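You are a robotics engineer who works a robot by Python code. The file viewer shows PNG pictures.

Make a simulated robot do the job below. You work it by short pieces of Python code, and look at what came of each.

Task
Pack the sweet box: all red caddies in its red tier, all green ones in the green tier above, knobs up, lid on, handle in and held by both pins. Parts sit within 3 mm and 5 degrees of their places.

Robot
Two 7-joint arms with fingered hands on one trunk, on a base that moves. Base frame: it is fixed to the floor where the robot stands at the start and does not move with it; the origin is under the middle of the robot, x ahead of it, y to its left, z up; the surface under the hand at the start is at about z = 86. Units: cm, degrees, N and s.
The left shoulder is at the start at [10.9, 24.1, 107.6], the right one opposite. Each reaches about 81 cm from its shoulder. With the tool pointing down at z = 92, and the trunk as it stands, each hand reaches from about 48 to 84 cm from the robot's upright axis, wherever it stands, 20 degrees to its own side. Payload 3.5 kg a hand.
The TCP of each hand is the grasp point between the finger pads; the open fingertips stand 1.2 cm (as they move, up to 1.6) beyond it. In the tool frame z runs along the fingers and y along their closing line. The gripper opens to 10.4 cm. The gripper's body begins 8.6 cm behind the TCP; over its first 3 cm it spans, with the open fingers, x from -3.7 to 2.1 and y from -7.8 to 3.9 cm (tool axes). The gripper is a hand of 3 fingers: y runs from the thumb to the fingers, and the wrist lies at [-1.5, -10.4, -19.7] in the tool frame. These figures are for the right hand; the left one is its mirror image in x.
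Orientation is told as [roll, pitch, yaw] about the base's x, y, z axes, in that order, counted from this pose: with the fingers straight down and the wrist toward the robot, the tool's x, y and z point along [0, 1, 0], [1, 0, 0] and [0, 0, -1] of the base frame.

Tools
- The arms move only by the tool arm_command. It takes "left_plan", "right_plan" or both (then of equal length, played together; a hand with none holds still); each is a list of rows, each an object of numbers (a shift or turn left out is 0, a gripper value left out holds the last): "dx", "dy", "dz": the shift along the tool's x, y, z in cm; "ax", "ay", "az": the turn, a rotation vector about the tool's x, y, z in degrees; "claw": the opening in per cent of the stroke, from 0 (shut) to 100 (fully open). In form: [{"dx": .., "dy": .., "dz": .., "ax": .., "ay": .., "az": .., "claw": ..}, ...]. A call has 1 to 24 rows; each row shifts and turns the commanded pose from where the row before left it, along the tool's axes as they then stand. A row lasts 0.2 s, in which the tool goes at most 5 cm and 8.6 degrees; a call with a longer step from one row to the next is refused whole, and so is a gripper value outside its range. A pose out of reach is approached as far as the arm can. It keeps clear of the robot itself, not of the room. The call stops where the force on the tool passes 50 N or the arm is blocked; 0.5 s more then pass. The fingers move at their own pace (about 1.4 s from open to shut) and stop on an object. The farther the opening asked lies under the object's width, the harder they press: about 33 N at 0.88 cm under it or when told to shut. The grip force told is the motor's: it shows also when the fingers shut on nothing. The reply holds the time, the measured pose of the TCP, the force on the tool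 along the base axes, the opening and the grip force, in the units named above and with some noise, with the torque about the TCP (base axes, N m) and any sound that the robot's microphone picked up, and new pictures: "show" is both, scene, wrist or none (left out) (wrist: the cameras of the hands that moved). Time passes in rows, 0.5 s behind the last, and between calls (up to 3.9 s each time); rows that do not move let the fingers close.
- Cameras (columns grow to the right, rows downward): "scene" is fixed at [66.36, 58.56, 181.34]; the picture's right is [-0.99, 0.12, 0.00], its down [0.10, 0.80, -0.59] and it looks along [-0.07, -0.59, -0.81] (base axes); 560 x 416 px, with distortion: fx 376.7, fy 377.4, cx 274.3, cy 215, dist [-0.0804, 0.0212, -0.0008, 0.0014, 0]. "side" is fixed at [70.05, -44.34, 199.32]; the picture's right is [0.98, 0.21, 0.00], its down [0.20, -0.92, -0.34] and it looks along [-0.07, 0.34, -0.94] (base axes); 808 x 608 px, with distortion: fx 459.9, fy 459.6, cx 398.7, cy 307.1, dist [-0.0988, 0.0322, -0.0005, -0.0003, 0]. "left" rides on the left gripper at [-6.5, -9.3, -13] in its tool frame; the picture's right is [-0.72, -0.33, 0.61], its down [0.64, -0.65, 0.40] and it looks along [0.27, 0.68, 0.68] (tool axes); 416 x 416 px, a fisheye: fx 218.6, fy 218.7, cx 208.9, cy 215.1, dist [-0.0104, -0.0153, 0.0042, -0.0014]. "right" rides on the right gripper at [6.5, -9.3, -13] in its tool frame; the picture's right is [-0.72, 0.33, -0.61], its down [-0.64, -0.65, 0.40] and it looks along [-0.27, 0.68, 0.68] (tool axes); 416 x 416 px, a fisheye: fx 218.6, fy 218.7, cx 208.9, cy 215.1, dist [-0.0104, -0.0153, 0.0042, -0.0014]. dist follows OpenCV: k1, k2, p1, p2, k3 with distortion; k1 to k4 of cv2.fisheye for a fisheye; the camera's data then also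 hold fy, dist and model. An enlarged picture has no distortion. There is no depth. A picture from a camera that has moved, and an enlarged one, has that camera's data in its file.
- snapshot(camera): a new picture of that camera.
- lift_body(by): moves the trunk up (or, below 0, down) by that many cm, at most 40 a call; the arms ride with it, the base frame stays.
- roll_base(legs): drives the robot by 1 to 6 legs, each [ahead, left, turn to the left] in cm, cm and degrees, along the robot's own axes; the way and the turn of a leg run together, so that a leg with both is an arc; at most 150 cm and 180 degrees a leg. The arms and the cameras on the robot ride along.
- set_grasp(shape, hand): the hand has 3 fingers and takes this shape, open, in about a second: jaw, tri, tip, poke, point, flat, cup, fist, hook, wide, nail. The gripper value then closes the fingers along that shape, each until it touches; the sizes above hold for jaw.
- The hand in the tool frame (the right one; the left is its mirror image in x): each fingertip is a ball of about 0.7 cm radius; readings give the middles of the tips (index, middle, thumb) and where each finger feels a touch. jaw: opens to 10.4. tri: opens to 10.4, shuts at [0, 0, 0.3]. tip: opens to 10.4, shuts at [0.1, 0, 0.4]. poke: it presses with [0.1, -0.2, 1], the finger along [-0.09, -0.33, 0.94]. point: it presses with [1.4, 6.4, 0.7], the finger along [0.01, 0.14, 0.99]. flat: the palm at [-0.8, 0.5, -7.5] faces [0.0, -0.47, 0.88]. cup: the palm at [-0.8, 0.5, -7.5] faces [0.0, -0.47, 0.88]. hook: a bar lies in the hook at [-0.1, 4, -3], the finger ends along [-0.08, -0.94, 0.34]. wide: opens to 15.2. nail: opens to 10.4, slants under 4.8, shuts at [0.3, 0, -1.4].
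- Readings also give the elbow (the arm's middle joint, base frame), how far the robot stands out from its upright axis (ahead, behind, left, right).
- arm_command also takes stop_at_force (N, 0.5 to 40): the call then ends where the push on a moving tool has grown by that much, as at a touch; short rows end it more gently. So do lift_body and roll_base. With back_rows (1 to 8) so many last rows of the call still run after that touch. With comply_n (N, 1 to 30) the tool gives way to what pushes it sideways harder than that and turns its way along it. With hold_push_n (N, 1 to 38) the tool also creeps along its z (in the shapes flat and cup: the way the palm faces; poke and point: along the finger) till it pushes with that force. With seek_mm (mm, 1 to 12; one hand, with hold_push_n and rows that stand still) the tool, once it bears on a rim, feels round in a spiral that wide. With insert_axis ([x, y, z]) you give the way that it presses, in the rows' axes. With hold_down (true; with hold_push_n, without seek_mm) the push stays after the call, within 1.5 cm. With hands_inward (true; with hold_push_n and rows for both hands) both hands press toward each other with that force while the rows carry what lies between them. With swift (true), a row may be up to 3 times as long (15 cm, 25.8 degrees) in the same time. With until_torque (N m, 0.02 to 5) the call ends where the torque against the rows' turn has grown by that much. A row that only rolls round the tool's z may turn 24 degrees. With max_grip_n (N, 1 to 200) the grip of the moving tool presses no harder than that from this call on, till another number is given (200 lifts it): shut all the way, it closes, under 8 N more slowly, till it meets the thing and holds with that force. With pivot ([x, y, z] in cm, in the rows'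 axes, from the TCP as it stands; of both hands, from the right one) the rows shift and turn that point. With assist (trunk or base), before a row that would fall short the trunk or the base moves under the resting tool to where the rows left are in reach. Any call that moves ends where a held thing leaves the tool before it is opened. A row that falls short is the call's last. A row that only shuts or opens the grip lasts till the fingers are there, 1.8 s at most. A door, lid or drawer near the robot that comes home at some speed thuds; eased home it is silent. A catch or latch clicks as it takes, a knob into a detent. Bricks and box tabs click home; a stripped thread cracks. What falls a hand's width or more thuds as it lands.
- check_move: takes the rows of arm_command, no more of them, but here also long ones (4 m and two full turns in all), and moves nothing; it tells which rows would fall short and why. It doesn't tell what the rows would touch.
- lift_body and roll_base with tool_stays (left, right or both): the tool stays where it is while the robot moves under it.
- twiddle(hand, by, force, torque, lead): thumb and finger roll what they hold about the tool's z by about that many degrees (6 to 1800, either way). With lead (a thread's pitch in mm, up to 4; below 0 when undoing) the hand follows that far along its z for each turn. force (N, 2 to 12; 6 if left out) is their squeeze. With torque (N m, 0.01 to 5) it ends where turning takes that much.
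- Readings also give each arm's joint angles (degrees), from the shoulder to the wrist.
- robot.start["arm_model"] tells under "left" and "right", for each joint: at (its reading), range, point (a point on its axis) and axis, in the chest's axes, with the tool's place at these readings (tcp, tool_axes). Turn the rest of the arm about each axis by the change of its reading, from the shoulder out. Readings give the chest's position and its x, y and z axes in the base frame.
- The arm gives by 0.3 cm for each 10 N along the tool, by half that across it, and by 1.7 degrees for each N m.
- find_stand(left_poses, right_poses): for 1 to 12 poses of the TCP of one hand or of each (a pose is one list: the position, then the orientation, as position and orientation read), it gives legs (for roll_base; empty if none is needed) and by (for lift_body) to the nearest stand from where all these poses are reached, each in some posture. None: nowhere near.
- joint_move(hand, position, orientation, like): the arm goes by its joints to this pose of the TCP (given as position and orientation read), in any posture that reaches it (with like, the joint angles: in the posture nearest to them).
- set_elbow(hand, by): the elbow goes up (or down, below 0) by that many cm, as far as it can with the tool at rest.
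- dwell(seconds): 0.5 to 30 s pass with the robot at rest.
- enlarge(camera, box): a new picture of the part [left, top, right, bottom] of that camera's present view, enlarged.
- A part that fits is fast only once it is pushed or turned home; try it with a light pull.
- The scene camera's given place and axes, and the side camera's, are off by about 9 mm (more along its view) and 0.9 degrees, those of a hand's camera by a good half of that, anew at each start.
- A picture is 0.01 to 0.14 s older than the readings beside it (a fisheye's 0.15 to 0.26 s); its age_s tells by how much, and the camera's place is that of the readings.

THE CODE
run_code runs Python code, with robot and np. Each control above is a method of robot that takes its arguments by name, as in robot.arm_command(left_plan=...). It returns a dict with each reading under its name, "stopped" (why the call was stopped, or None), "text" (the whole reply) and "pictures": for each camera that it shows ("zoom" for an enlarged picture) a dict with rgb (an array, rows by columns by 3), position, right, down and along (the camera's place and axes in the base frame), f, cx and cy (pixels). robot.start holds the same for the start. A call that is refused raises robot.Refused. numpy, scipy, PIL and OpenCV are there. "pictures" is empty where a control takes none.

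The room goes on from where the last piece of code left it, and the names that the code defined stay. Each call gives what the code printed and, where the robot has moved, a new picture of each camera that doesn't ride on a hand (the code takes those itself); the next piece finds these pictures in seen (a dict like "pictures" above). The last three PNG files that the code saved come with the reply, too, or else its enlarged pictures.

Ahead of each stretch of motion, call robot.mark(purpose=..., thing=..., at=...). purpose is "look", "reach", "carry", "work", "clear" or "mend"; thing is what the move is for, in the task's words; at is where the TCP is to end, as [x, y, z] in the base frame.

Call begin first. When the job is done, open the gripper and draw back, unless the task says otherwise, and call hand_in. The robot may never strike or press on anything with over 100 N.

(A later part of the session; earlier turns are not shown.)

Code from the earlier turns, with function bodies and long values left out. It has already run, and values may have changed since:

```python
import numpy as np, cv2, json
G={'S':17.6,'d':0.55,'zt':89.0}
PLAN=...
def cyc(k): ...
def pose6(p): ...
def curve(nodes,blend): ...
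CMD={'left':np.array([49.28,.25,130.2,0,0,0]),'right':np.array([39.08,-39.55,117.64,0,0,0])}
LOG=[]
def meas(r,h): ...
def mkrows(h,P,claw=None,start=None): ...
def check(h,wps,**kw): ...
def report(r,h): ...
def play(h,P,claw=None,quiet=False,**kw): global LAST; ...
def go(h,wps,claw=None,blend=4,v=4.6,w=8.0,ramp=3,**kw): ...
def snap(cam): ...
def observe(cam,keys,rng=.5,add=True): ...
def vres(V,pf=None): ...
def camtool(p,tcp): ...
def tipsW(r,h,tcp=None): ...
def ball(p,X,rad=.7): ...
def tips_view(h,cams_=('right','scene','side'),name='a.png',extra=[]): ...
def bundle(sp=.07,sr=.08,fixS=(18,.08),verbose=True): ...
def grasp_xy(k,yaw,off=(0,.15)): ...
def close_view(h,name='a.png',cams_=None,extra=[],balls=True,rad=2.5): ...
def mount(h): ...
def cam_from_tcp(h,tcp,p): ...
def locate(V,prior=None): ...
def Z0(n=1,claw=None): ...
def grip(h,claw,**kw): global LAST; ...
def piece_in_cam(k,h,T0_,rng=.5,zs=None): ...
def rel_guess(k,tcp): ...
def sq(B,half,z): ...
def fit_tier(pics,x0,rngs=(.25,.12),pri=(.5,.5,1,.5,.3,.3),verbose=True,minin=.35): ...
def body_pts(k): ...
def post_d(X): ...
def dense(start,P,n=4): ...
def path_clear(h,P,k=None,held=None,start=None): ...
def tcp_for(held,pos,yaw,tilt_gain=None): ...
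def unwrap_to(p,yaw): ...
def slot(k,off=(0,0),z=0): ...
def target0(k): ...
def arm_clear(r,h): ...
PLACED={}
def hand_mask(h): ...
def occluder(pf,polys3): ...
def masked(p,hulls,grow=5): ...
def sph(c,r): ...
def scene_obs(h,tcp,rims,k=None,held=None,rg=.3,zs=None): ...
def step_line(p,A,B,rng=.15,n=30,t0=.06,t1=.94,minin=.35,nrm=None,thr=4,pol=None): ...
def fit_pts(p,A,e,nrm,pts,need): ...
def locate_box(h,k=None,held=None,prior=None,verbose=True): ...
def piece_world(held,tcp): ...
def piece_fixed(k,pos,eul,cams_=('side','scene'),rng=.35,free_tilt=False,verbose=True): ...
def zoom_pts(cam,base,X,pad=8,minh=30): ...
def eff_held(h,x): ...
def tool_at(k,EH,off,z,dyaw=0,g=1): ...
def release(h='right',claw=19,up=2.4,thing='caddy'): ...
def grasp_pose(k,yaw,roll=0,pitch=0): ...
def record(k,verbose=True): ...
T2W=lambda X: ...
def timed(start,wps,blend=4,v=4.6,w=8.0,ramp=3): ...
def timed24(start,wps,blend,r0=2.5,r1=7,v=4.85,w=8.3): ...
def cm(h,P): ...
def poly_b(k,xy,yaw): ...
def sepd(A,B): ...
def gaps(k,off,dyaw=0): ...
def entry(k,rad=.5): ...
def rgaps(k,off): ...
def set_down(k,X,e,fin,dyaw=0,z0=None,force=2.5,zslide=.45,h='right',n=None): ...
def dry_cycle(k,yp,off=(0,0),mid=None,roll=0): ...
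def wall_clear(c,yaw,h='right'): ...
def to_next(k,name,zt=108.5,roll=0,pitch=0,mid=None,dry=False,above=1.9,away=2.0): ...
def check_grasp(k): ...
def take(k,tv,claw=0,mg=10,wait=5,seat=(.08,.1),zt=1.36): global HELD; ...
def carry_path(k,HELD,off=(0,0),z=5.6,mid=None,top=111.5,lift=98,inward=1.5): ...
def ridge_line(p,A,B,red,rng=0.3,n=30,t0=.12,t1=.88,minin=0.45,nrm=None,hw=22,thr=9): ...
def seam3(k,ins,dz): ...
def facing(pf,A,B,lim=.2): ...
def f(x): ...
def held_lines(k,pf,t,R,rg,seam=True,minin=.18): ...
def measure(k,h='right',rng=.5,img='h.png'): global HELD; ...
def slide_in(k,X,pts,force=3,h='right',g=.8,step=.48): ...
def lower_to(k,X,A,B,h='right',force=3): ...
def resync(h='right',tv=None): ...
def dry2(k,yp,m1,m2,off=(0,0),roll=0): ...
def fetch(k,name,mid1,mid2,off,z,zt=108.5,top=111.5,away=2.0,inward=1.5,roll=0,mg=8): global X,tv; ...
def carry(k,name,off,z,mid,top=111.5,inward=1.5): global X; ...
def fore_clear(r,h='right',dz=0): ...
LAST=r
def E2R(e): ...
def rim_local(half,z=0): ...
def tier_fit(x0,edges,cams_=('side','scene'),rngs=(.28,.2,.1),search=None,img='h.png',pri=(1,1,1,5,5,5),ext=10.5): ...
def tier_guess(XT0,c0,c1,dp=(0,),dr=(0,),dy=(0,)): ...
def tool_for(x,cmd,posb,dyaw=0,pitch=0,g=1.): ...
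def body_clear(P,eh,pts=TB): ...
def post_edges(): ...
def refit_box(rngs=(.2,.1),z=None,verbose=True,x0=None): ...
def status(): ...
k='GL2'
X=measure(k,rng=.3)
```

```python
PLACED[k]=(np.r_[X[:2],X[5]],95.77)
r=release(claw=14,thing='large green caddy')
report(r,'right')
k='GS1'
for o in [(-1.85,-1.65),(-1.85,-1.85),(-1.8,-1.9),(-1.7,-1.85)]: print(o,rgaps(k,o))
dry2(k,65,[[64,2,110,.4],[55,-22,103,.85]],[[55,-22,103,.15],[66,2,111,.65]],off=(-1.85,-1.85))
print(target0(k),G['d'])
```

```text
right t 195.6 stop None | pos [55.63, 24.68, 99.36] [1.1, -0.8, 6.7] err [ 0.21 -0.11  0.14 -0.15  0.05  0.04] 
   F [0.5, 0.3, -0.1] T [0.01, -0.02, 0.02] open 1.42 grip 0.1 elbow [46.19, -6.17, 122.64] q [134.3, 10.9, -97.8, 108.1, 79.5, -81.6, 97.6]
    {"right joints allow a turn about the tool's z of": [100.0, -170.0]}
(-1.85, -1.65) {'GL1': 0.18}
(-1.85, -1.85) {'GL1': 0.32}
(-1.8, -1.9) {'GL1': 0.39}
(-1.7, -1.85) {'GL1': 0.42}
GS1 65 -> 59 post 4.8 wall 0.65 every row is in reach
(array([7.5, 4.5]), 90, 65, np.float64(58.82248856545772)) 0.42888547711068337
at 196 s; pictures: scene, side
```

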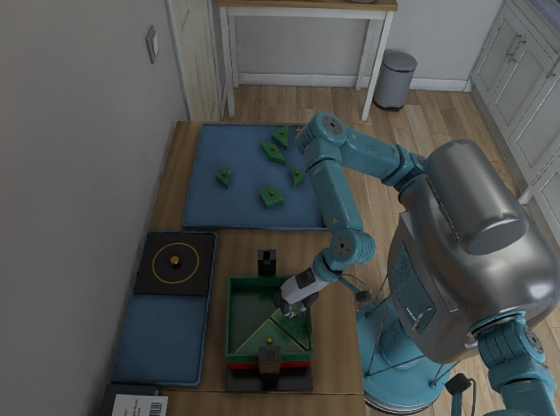

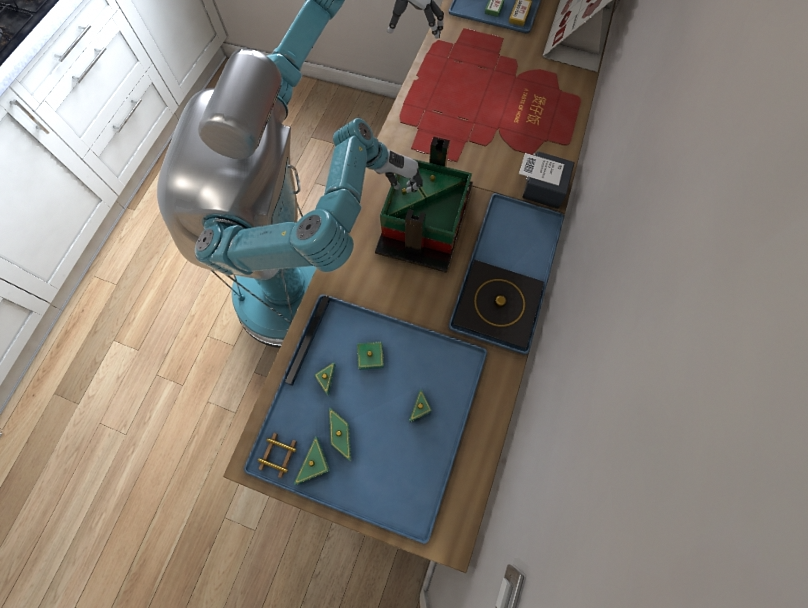

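```python
k='GS1'
fetch(k,'small green caddy',[[63,2,110,0,0,30],[54,-21,103,0,0,57]],[[55,-21,103,.15],[66,2,111,.65]],off=(-1.8,-1.95),z=4.3)
```

```text
rows 19 clear 5.55 every row is in reach
right t 199.8 stop None | pos [46.55, -26.14, 92.53] [0.0, -0.2, 64.9] err [ 0.15 -0.01  0.18  0.   -0.2  -0.1 ] 
   F [-0.2, -0.7, 0.2] T [0.0, -0.02, -0.03] open 2.31 grip 0.0 elbow [16.14, -35.5, 105.32] q [119.9, 108.0, -91.2, 107.5, 121.5, -84.4, -57.9]
    {"right joints allow a turn about the tool's z of": [140.0, -70.0]}
box moved [-0.01 -0.    0.01]
  placed GL1 off [-0.01  0.13] z 95.8 dyaw -0.23 edges 5
  placed GL2 off [-0.09 -0.  ] z 95.8 dyaw -0.03 edges 6
  visual tcp - cmd [ 0.25 -0.07  0.11  0.01 -0.26  0.02] rms 0.47 n 9 knob in tool [0.08 0.19 3.38]
right t 203.0 stop None | pos [46.64, -26.03, 90.46] [0.0, -0.2, 64.9] err [ 0.19  0.01  0.1   0.   -0.2  -0.1 ] 
   F [0.3, -0.1, -0.2] T [0.0, 0.0, 0.01] open 0.64 grip 7.8 elbow [16.17, -35.49, 105.4] q [118.5, 108.7, -93.7, 108.1, 120.9, -81.2, -60.0]
    {'left_mean force': [-0.05, -0.06, 0.01], 'right_mean force': [0.0, -0.02, 0.11], 'right_touch': [[0.64, 0.66, 0.37], [-0.39, 0.57, 0.32], [0.05, -0.39, 0.18]], "right joints allow a turn about the tool's z of": [100.0, -70.0]}
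   tips [[0.9, 1.1, 0.35], [-0.9, 0.84, 0.34], [-0.03, -1.03, 0.32]]
  in-hand GS1 edges [1, 2] t [-0.    0.24  1.34] change [-0.08  0.15 -0.02  0.22 -1.18 -3.31] sd [0.05 0.09 0.15 1.48 0.48 0.28] rms 0.34
hover [ 67.72  26.15 101.38   0.93  -0.34  55.54] rows 21 clear (np.float64(5.2), np.float64(2.68)) every row is in reach
right t 207.7 stop None | pos [67.96, 26.07, 101.52] [1.0, -0.5, 55.6] err [ 0.24 -0.08  0.14  0.07 -0.16  0.06] 
   F [-0.6, 0.1, 1.1] T [-0.01, 0.01, 0.0] open 0.36 grip 8.0 elbow [48.96, -7.06, 116.03] q [121.9, 13.1, -90.0, 71.1, 99.7, -61.9, 9.8]
    {'right_touch': [[0.56, 0.69, 0.35], [-0.53, 0.62, 0.4], [0.0, -0.48, 0.34]], "right joints allow a turn about the tool's z of": [100.0, -40.0]}
  tcp-cmd [ 0.35  0.    0.08  0.14 -0.01  0.12] in tool [-0.    0.21  1.31] 
  piece off [-1.68 -2.03] z 4.38 tilt [ 0.1  -1.45] dyaw 2.84 sd [0.01 0.02 0.03 0.79 1.14 0.28]
  res Ht1:-0.00 Ht2:0.00 Hs2:-0.00 St0:-0.00 St2:0.01 Ct0:-0.00 Ct1:0.01 Ct2:-0.00 | scene lines 20
[-0.25 -0.47] 0.45 {'wall': 0.45, 'GL1': 0.46}
at 208 s; pictures: scene, side, h.png
```

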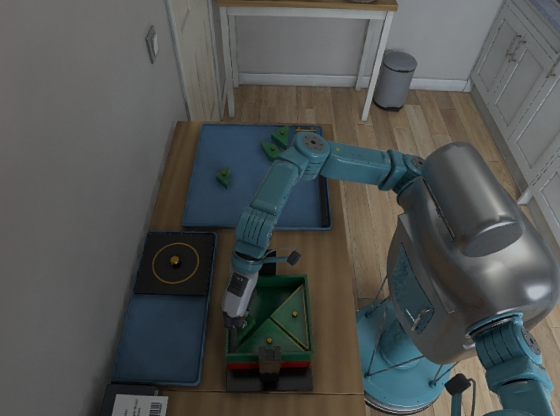

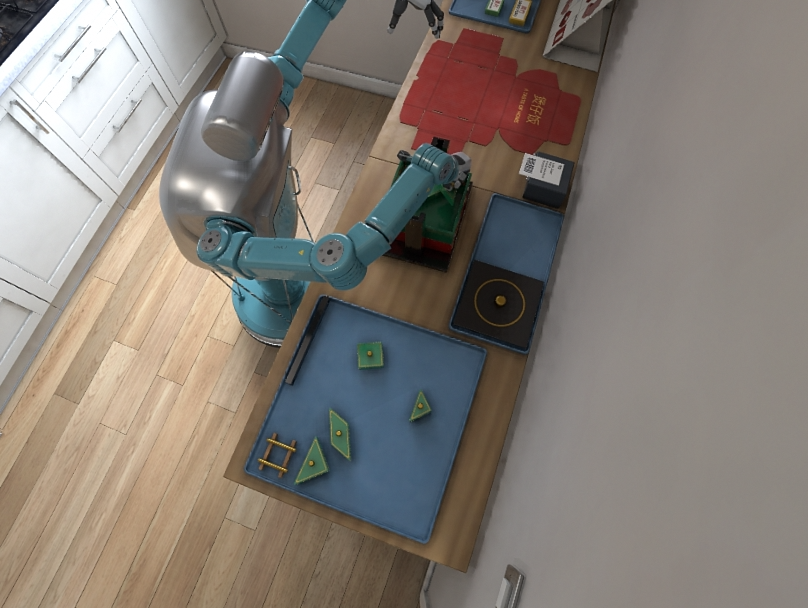

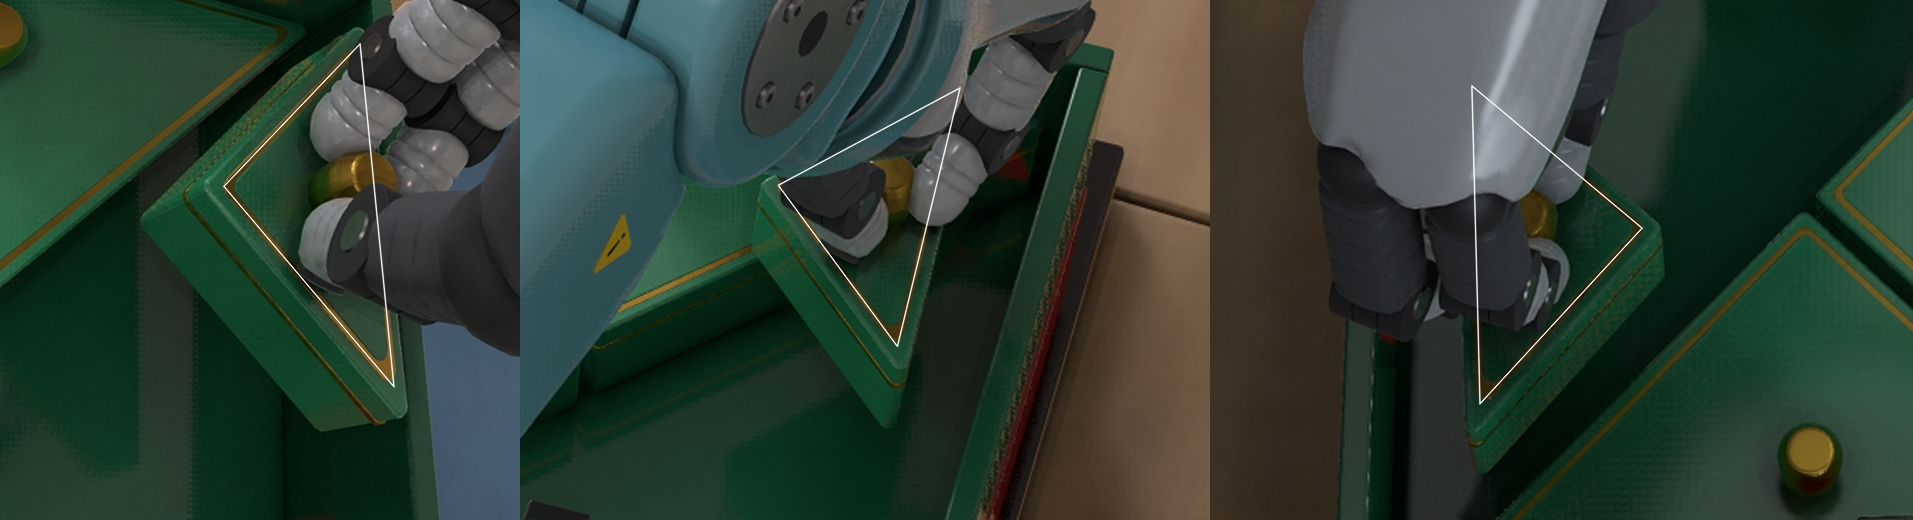

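```python
fc=fore_clear(LAST,dz=-4.4); print(fc)
if fc>1:
    r=slide_in(k,X,[(-1.8,-2.0,3.3),(-1.8,-2.0,1.5),(-1.85,-1.82,.3),(-1.85,-1.78,.05),(-1.85,-1.78,-.08)],force=3.5,step=.55); X=measure(k,rng=.3); print(fore_clear(r))
```

```text
6.3
rows 11 clear (np.float64(4.71), np.float64(5.64))
right t 210.4 stop None | pos [67.74, 26.45, 97.14] [-0.1, 0.6, 52.9] err [ 0.18 -0.01  0.22 -0.16 -0.06  0.21] 
   F [-0.3, -0.6, 1.2] T [0.02, 0.03, -0.03] open 0.36 grip 7.3 elbow [49.33, -7.17, 115.4] q [121.2, 13.1, -96.1, 75.5, 96.1, -56.6, 16.7]
    {'right_touch': [[0.5, 0.71, 0.42], [-0.49, 0.5, 0.34], [-0.02, -0.52, 0.33]], "right joints allow a turn about the tool's z of": [100.0, -50.0]}
  tcp-cmd [ 0.34 -0.    0.2  -0.1   0.04  0.25] in tool [0.02 0.22 1.32] 
  piece off [-1.87 -1.76] z 0.03 tilt [-0.56 -0.8 ] dyaw -1.84 sd [0.01 0.02 0.03 0.77 1.11 0.36]
  res Ht0:-0.00 Ht1:-0.00 Ht2:0.00 Hs2:-0.01 St0:-0.00 St2:0.00 Ct1:0.01 Ct2:0.00 | scene lines 15
7.4
at 210 s; pictures: scene, side, h.png
```

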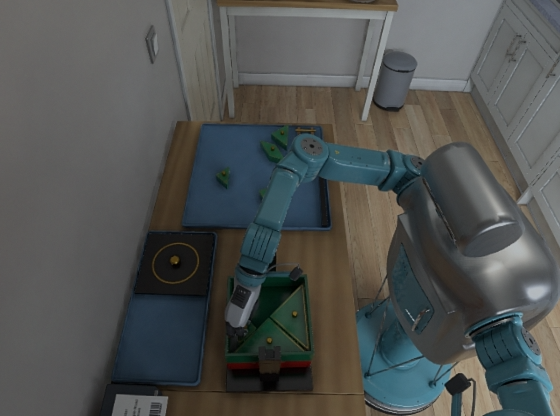

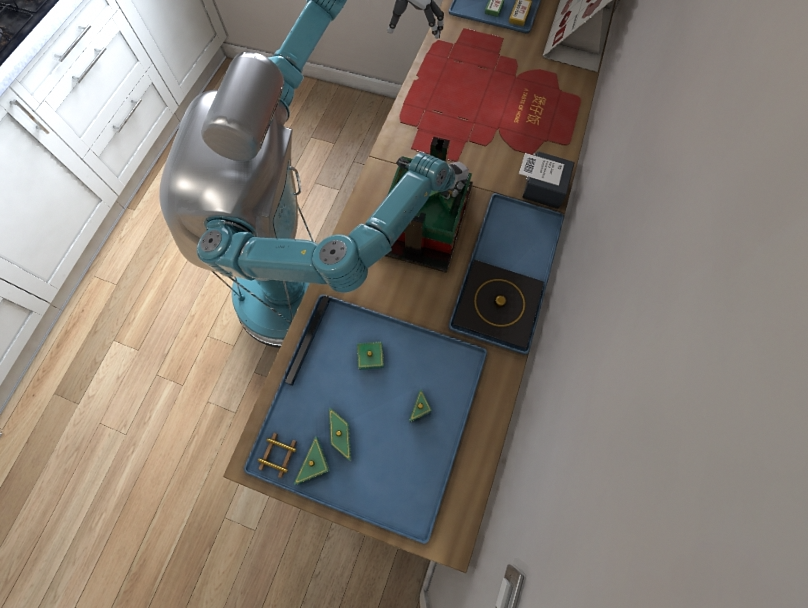

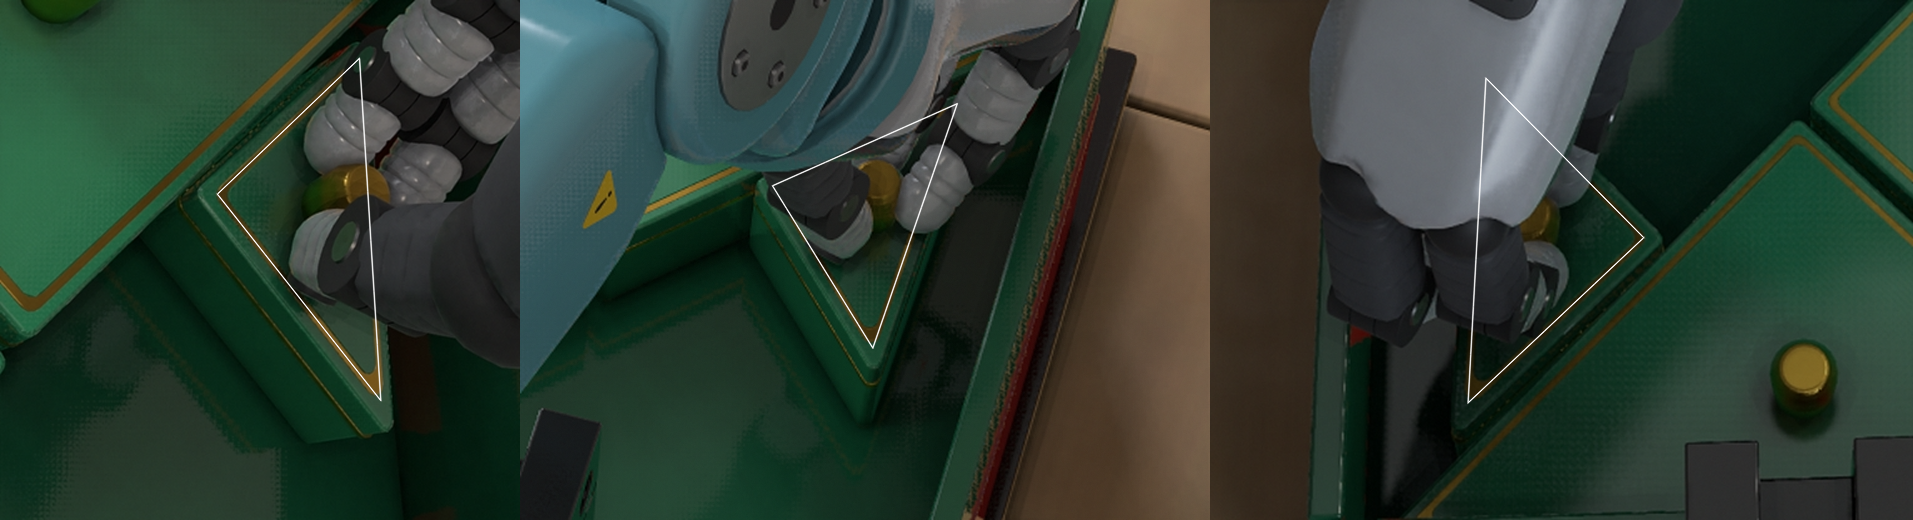

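```python
PLACED[k]=(np.r_[X[:2],X[5]],95.77)
r=release(claw=14,thing='small green caddy')
report(r,'right')
k='GQ'
for o in [(-2.2,-2.5),(-2.1,-2.4),(-2.0,-2.3)]: print(o,rgaps(k,o))
dry2(k,10,[[65,2,110,.5]],[[65,2,111,.65]],off=(-2.2,-2.5))
dry2(k,10,[[65,2,110,.5]],[[65,2,111,.65]],off=(.1,.1))
```

```text
right t 212.8 stop None | pos [67.73, 26.38, 99.47] [-0.1, 0.7, 52.9] err [ 0.17 -0.08  0.15 -0.16  0.04  0.21] 
   F [0.7, -0.3, 0.4] T [-0.01, 0.03, -0.01] open 1.39 grip 0.1 elbow [49.35, -6.88, 115.78] q [122.7, 12.6, -94.1, 73.5, 97.8, -59.4, 15.2]
    {"right joints allow a turn about the tool's z of": [100.0, -50.0]}
(-2.2, -2.5) {'GL1': 0.55, 'GL2': 0.51, 'GS1': 0.87}
(-2.1, -2.4) {'GL1': 0.55, 'GL2': 0.51, 'GS1': 0.73}
(-2.0, -2.3) {'GL1': 0.55, 'GL2': 0.51, 'GS1': 0.59}
GQ 10 -> 34 post 1.86 wall 3.51 every row is in reach
GQ 10 -> 34 post 3.42 wall 1.21 every row is in reach
at 213 s; pictures: scene, side
```

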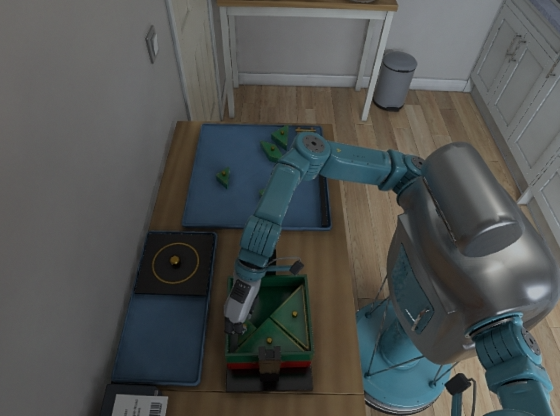

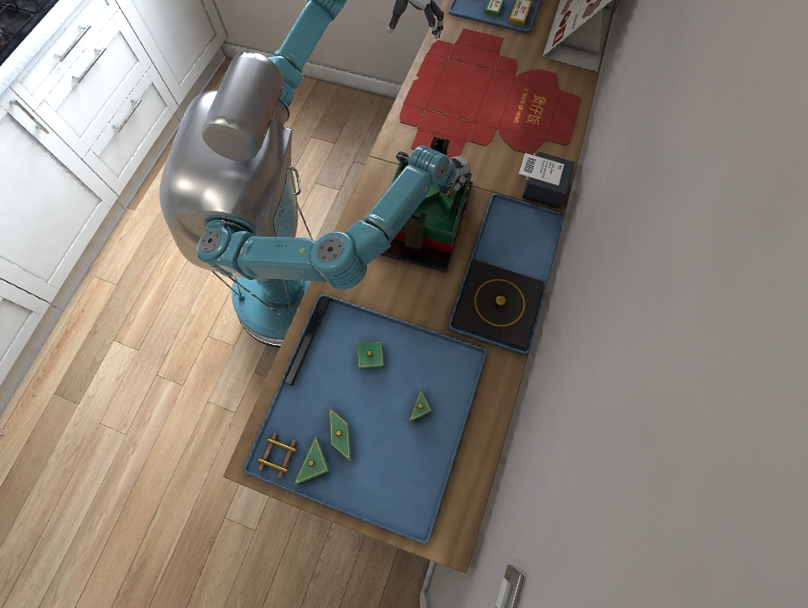

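```python
k='GQ'
fetch(k,'square green caddy',[[65,2,110,0,0,28]],[[64,2,111,.6]],off=(-2.05,-2.35),z=4.3)
```

```text
rows 17 clear 4.85 every row is in reach
right t 216.6 stop None | pos [56.01, -18.41, 92.37] [-0.1, 0.0, 9.9] err [ 0.19 -0.02  0.02 -0.1   0.   -0.1 ] 
   F [-0.7, 0.5, 0.4] T [0.02, 0.03, -0.02] open 2.23 grip 0.1 elbow [22.32, -35.73, 106.67] q [125.3, 96.3, -98.4, 127.5, 78.4, -68.0, 28.7]
    {"right joints allow a turn about the tool's z of": [140.0, -190.0]}
box moved [-0.    0.   -0.01]
  placed GL1 off [-0.01  0.13] z 95.8 dyaw -0.22 edges 5
  placed GL2 off [-0.09 -0.01] z 95.8 dyaw -0.02 edges 6
  placed GS1 off [-1.88 -1.75] z 95.8 dyaw -2.02 edges 6
  visual tcp - cmd [ 0.25  0.07  0.19 -0.17  0.11 -0.01] rms 0.33 n 8 knob in tool [0.   0.07 3.46]
right t 219.2 stop None | pos [56.04, -18.53, 90.46] [-0.1, -0.1, 9.9] err [ 0.24 -0.06  0.14 -0.1  -0.1  -0.1 ] 
   F [-0.1, 0.0, 0.6] T [0.02, -0.05, 0.0] open 0.21 grip 6.3 elbow [22.06, -35.88, 106.19] q [122.9, 97.1, -100.2, 128.0, 75.7, -64.5, 29.2]
    {'left_mean force': [0.09, 0.08, 0.01], 'right_mean force': [0.17, -0.13, 0.38], 'right_touch': [[0.6, 1.1, 0.62], [-0.39, 0.51, 0.3], [0.09, -0.27, 0.31]], "right joints allow a turn about the tool's z of": [140.0, -200.0]}
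   tips [[0.92, 1.31, 0.4], [-0.92, 0.74, 0.28], [-0.09, -0.87, 0.31]]
  in-hand GQ edges [0, 1, 2, 3] t [0.17 0.37 1.33] change [ 0.09  0.27 -0.03  0.2  -0.11 -3.11] sd [0.01 0.02 0.03 0.24 0.26 0.15] rms 0.29
hover [ 63.92  21.43 101.37  -0.    -0.    30.7 ] rows 18 clear (np.float64(4.28), np.float64(2.34)) every row is in reach
right t 223.2 stop None | pos [64.14, 21.43, 101.66] [0.1, 0.1, 30.6] err [ 0.22 -0.    0.29  0.1   0.1  -0.1 ] 
   F [0.3, 0.5, -0.2] T [0.0, -0.03, 0.02] open 0.09 grip 7.4 elbow [47.8, -11.75, 118.21] q [127.9, 21.7, -92.0, 94.4, 83.7, -70.2, 51.5]
    {'right_touch': [[0.57, 1.03, 0.4], [-0.46, 0.53, 0.36], [0.09, -0.26, 0.36]], "right joints allow a turn about the tool's z of": [110.0, -100.0]}
  tcp-cmd [ 0.33  0.14  0.37  0.27  0.08 -0.01] in tool [0.09 0.46 1.39] 
  piece off [-1.83 -2.27] z 4.58 tilt [ 1.44 -0.36] dyaw -1.63 sd [0.01 0.01 0.02 0.34 0.27 0.2 ]
  res Ht0:0.00 Ht1:0.00 Ht2:0.00 Ht3:0.01 Hs0:-0.01 Hs1:-0.00 St0:0.01 St1:0.01 St2:0.01 St3:-0.02 Ct0:0.04 Ct1:-0.01 Ct3:0.02 | scene lines 21
[-0.8 -0.8] -1.33 {'GL1': 0.33, 'GL2': 0.3, 'GS1': -1.33}
at 223 s; pictures: scene, side, h.png
```

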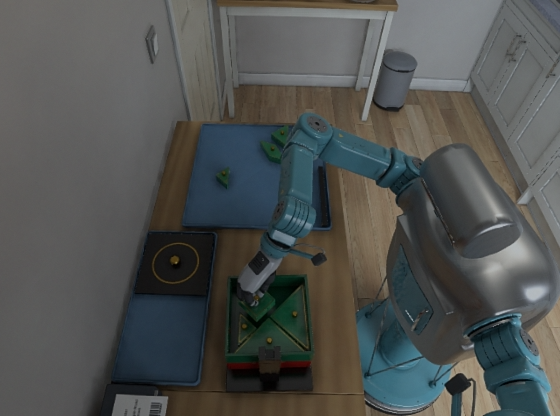

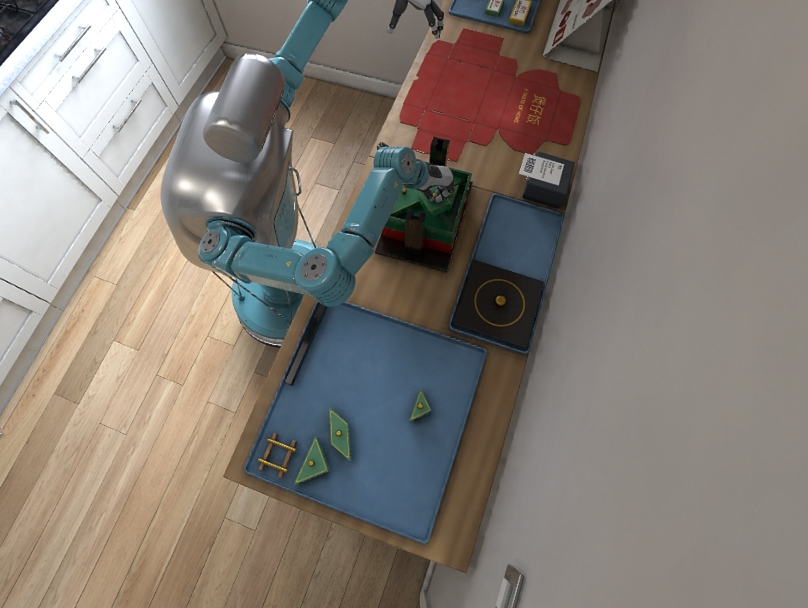

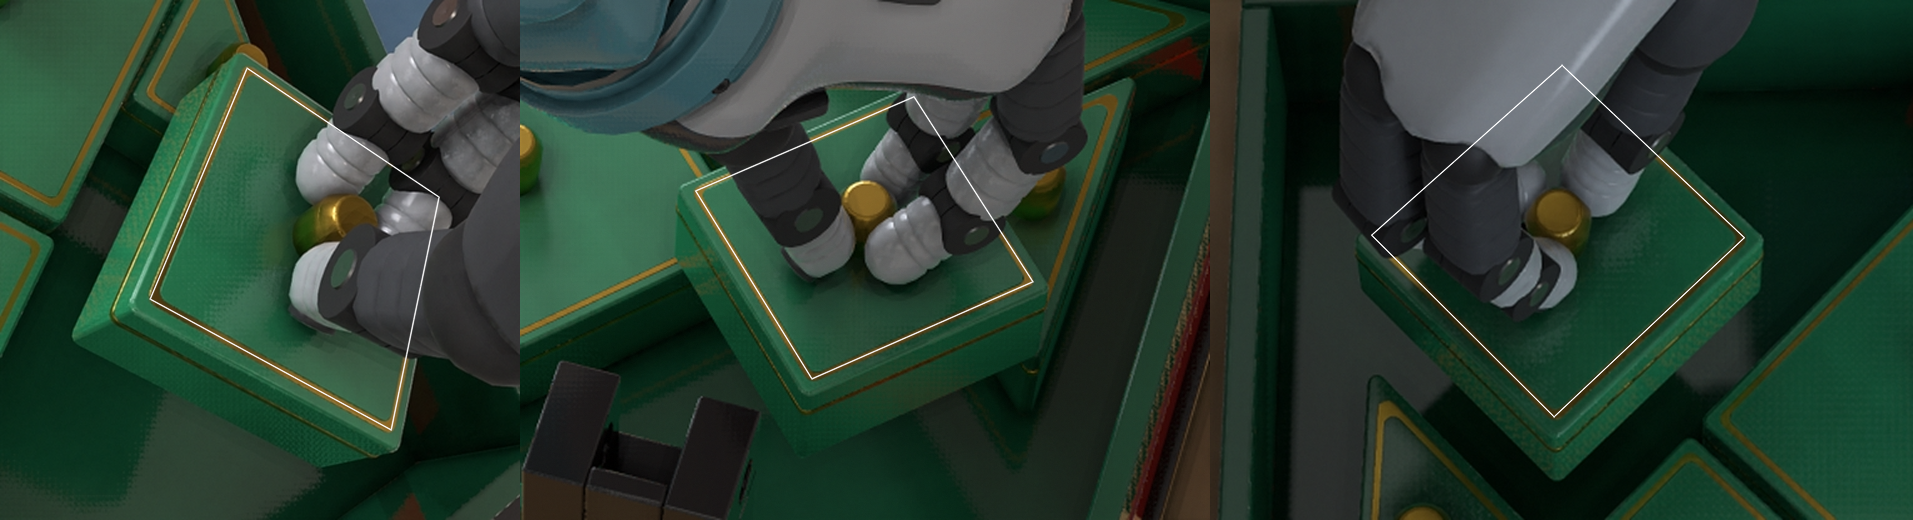

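```python
r=slide_in(k,X,[(-2.0,-2.35,3.4),(-2.0,-2.35,1.2),(-2.0,-2.2,.3),(-1.8,-1.85,.15),(-.3,-.3,.15)],force=3.5,step=.55); X=measure(k,rng=.35)
```

```text
rows 15 clear (np.float64(1.6), np.float64(3.39))
right t 226.6 stop None | pos [65.84, 23.3, 97.17] [1.2, -0.1, 32.3] err [ 0.2   0.08  0.24  0.02  0.04 -0.02] 
   F [0.6, 1.0, 0.2] T [0.0, -0.01, 0.01] open 0.08 grip 7.8 elbow [49.04, -10.44, 114.99] q [121.8, 19.6, -93.2, 91.4, 79.2, -65.5, 50.1]
    {'right_touch': [[0.56, 0.98, 0.37], [-0.47, 0.43, 0.24], [0.15, -0.28, 0.42]], "right joints allow a turn about the tool's z of": [100.0, -90.0]}
  tcp-cmd [ 0.35 -0.08  0.21 -0.28  0.2   0.18] in tool [0.1  0.44 1.34] 
  piece off [-0.28 -0.54] z 0.04 tilt [0.83 0.25] dyaw 0.04 sd [0.01 0.01 0.02 0.32 0.33 0.19]
  res Ht0:-0.00 Ht1:0.01 Ht2:0.00 Ht3:-0.01 Hs1:0.00 St0:0.03 St1:-0.03 St2:-0.00 St3:0.01 Ct0:0.00 Ct1:-0.01 Ct3:0.01 | scene lines 20
at 227 s; pictures: scene, side, h.png
```

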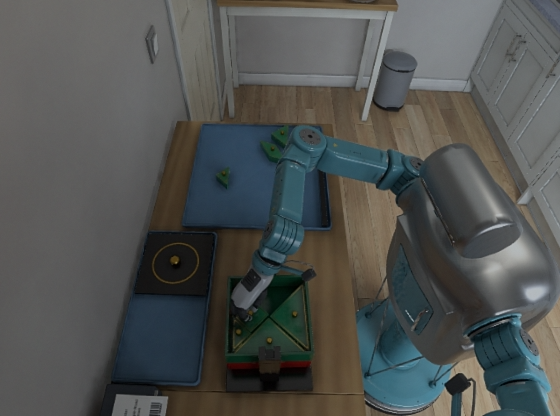

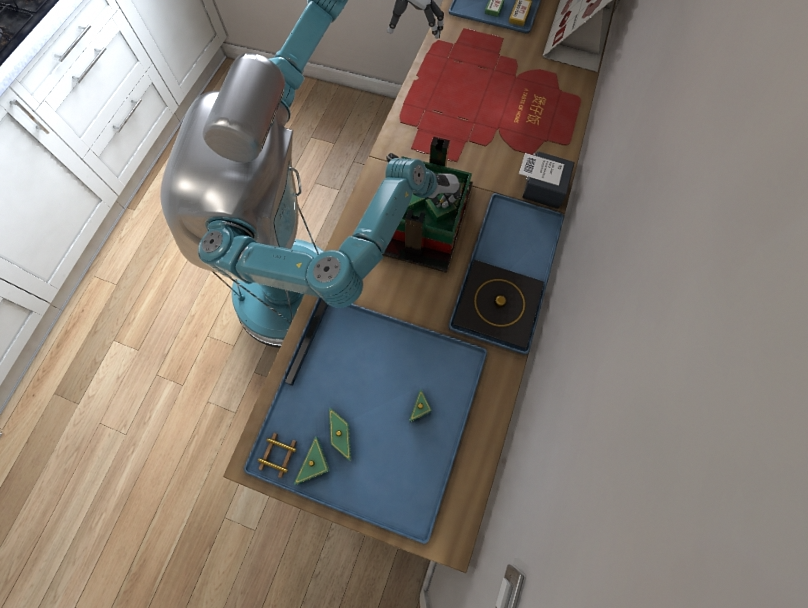

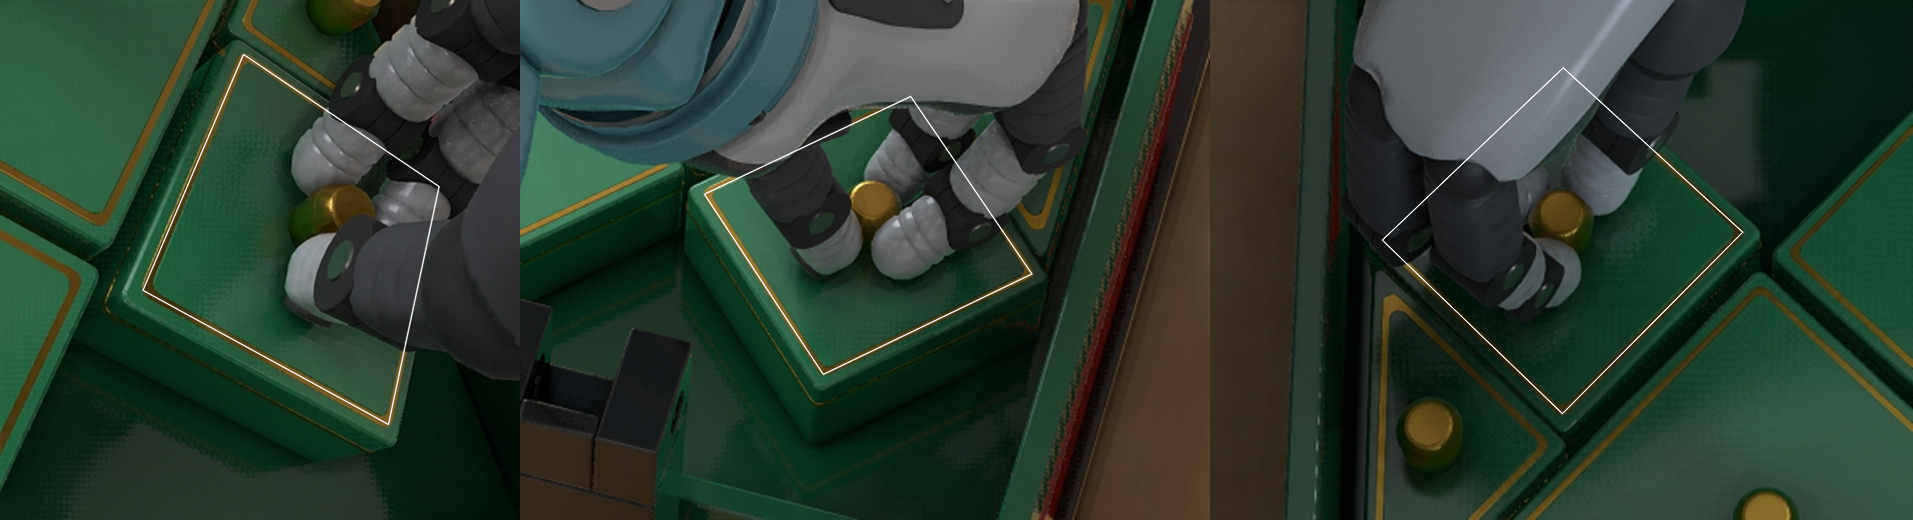

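```python
pos,yaw,_=slot('GS1',(-.55,-.48)); PLACED['GS1']=(np.r_[pos[:2],yaw],95.8); record('GS1')
r=slide_in(k,X,[(-.05,-.05,.08),(.2,.24,.05)],force=3.5,step=.35); X=measure(k,rng=.3)
pos,yaw,_=slot('GS1',(0,0)); PLACED['GS1']=(np.r_[pos[:2],yaw],95.8); record('GS1')
```

```text
placed GS1 off [-0.56 -0.55] z 95.57 dyaw -0.06 edges 4
rows 4 clear (np.float64(2.5), np.float64(5.58))
right t 227.7 stop None | pos [66.43, 23.89, 97.14] [1.6, 0.2, 32.4] err [ 0.23 -0.06  0.19  0.02  0.02  0.12] 
   F [-0.2, 0.5, -0.3] T [0.0, 0.03, 0.02] open 0.08 grip 8.6 elbow [49.04, -9.66, 114.9] q [121.3, 17.9, -92.9, 88.4, 79.9, -65.5, 48.6]
    {'right_touch': [[0.61, 0.9, 0.36], [-0.35, 0.55, 0.31], [0.18, -0.36, 0.25]], "right joints allow a turn about the tool's z of": [100.0, -90.0]}
  tcp-cmd [ 0.4  -0.06  0.21 -0.12  0.21  0.18] in tool [0.09 0.44 1.34] 
  piece off [0.24 0.26] z 0.05 tilt [ 0.36 -0.08] dyaw -0.44 sd [0.01 0.01 0.02 0.32 0.26 0.19]
  res Ht0:0.00 Ht1:0.01 Ht2:0.00 Ht3:-0.00 Hs1:-0.00 St0:0.01 St1:-0.01 St2:0.01 St3:0.00 Ct0:0.01 Ct1:0.00 Ct3:0.00 | scene lines 19
  placed GS1 off [0.06 0.18] z 95.66 dyaw -0.45 edges 4
at 228 s; pictures: scene, side, h.png
```

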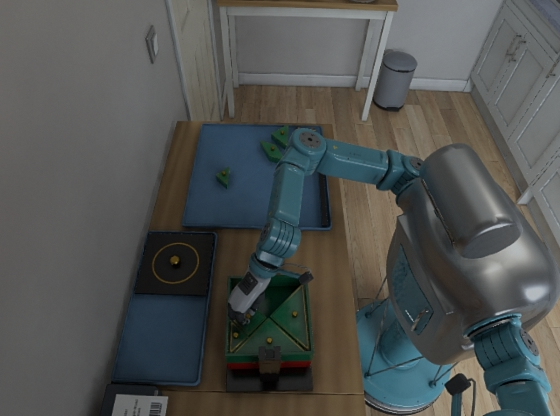

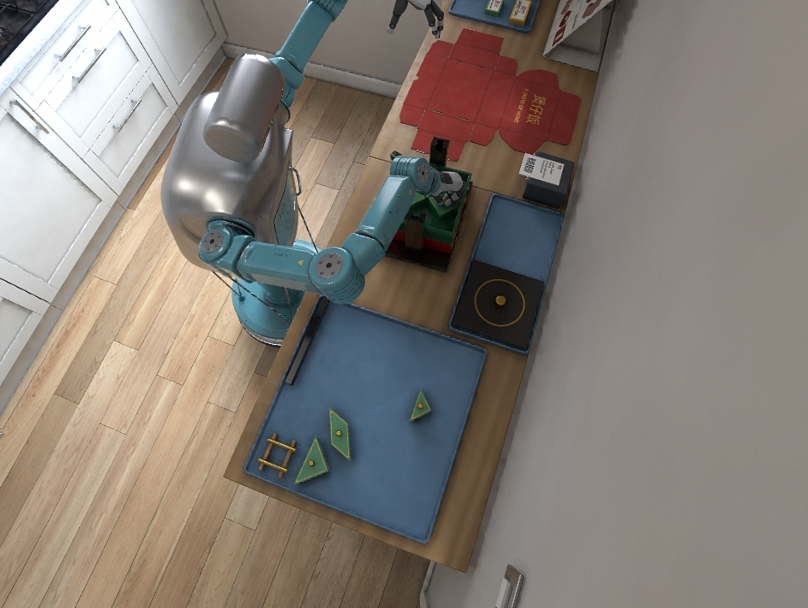

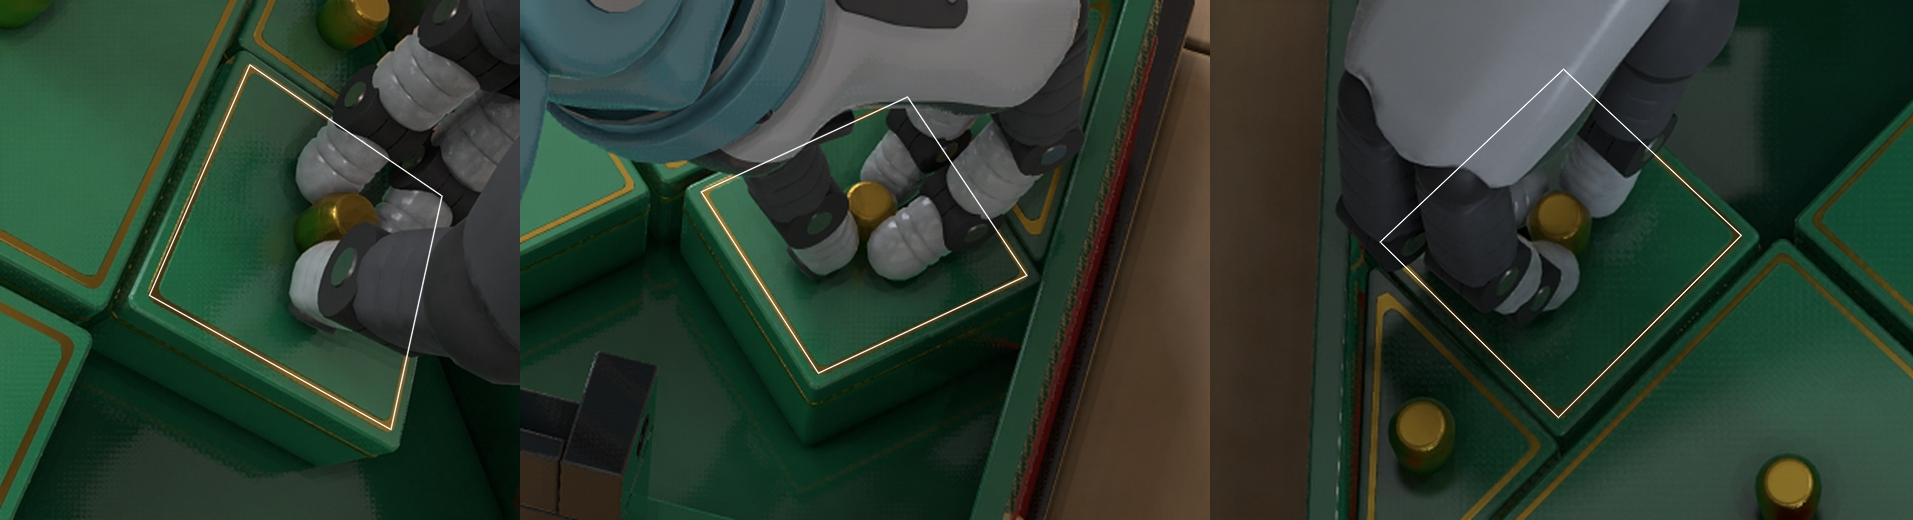

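```python
r=slide_in(k,X,[(.02,.05,.05),(.02,.05,-.06)],force=3.5,step=.35); X=measure(k,rng=.3)
```

```text
rows 2 clear (np.float64(2.77), np.float64(6.06))
right t 228.9 stop stopped in row 2 (right hand): the force on the tool changed by as much as was asked; the commanded pose now lies on the row's line, as far along as the tool got | pos [66.22, 23.8, 97.14] [1.6, 0.3, 32.3] err [ 0.26  0.05  0.3   0.05  0.19 -0.43] 
   F [0.8, 1.0, -0.1] T [0.01, 0.02, 0.0] open 0.06 grip 7.7 elbow [48.99, -9.56, 115.47] q [122.9, 18.1, -95.0, 89.2, 81.1, -64.0, 49.4]
    {'right_touch': [[0.66, 1.06, 0.51], [-0.39, 0.54, 0.29], [0.18, -0.32, 0.31]], "right joints allow a turn about the tool's z of": [100.0, -90.0], 'stopped in row 2 (right hand)': "the force on the tool changed by as much as was asked; the commanded pose now lies on the row's line, as far along as the tool got"}
  tcp-cmd [ 0.2   0.03 -0.04 -0.06  0.14  0.23] in tool [0.1  0.42 1.31] 
  piece off [0.05 0.19] z 0.03 tilt [ 0.16 -0.05] dyaw -0.75 sd [0.01 0.01 0.02 0.32 0.26 0.19]
  res Ht0:0.00 Ht1:-0.00 Ht2:0.00 Ht3:-0.00 Hs1:-0.01 St0:0.00 St1:0.00 St2:0.01 St3:0.00 Ct0:0.00 Ct1:0.01 Ct3:-0.01 | scene lines 20
at 229 s; pictures: scene, side, h.png
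```

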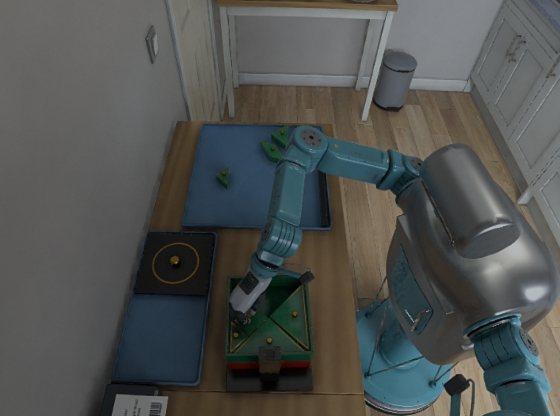

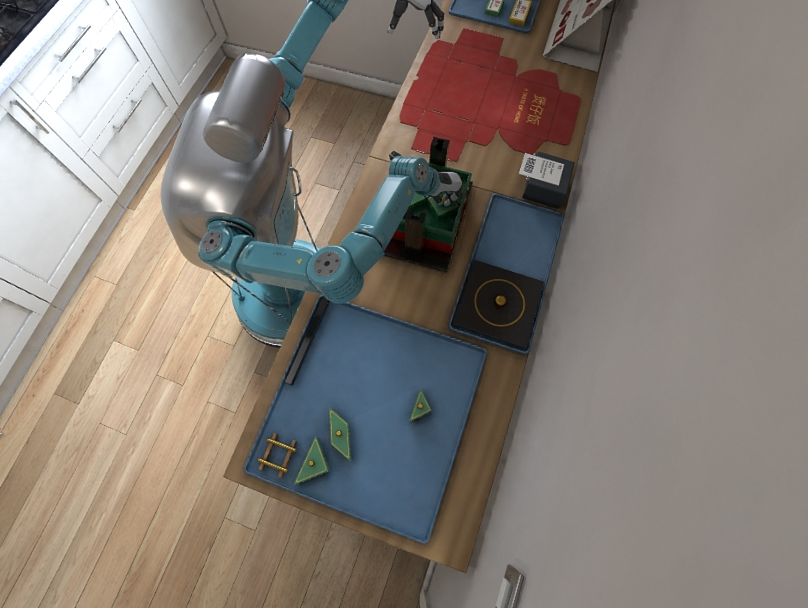

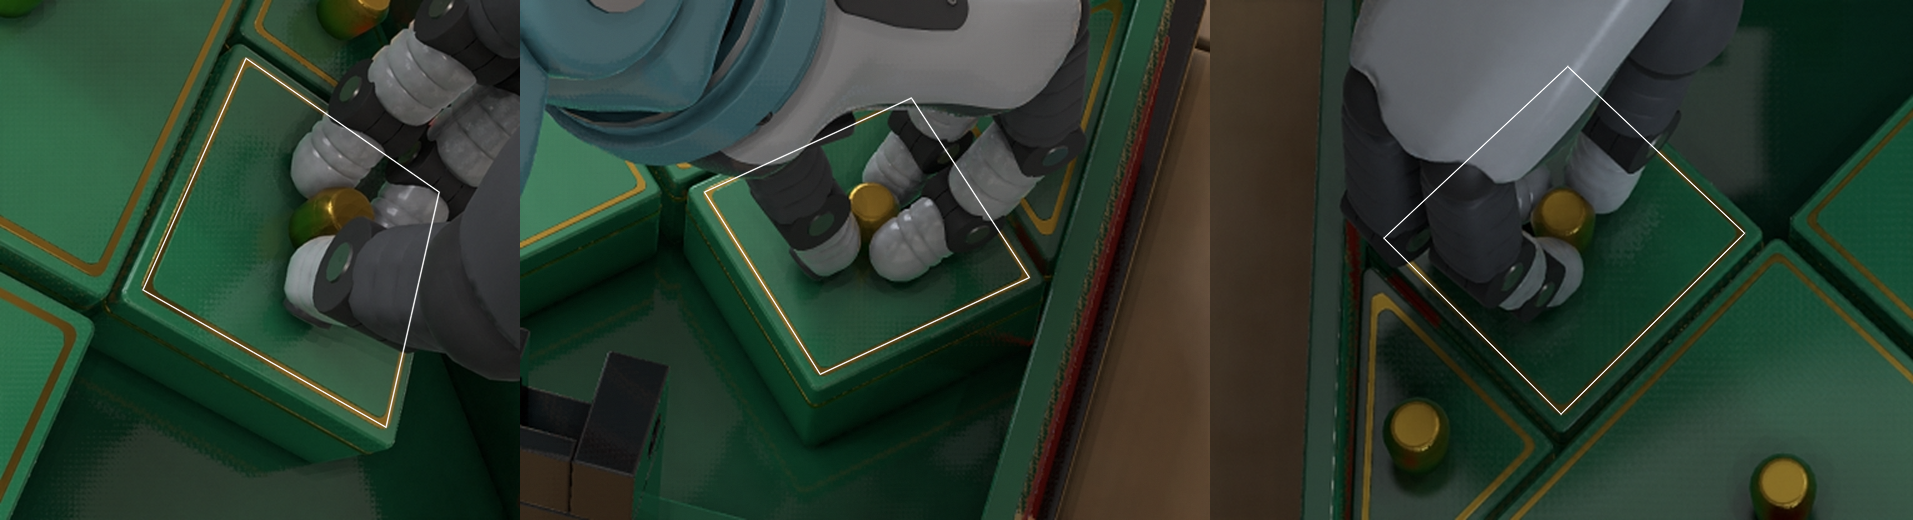

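```python
CMD['right']=LOG[-1][1].copy(); CMD['right'][2]+=.07
PLACED[k]=(np.r_[X[:2],X[5]],95.77)
r=release(claw=14,thing='square green caddy')
report(r,'right')
k='GM'; print(entry(k,.8),rgaps(k,(0,0)))
for yp in (-6,0,10,20):
    dry2(k,yp,[[65,2,110,.3],[56,-28,103,.7]],[[56,-28,103,.3],[67,2,111,.75]],off=(0,0))
PLAN[k]=PLAN[k][:2]+(-6,)
```

```text
right t 231.1 stop None | pos [66.08, 23.76, 99.5] [1.5, 0.2, 32.3] err [ 0.12  0.01  0.19 -0.05  0.09 -0.43] 
   F [0.3, -0.2, -0.5] T [0.0, 0.02, 0.01] open 1.36 grip 0.1 elbow [48.66, -9.79, 116.67] q [124.6, 17.8, -93.0, 87.6, 83.5, -66.3, 47.5]
    {"right joints allow a turn about the tool's z of": [100.0, -90.0]}
(array([-0.05,  0.05]), np.float64(0.23)) {'wall': 0.2, 'GS1': 0.55, 'GQ': 0.3}
GM -6 -> -45 post 2.82 wall -0.03 every row is in reach
GM 0 -> -39 post 2.78 wall -0.01 every row is in reach
GM 10 -> -29 post 2.65 wall -0.08 every row is in reach
GM 20 -> -19 post 2.21 wall -0.08 every row is in reach
at 231 s; pictures: scene, side
```

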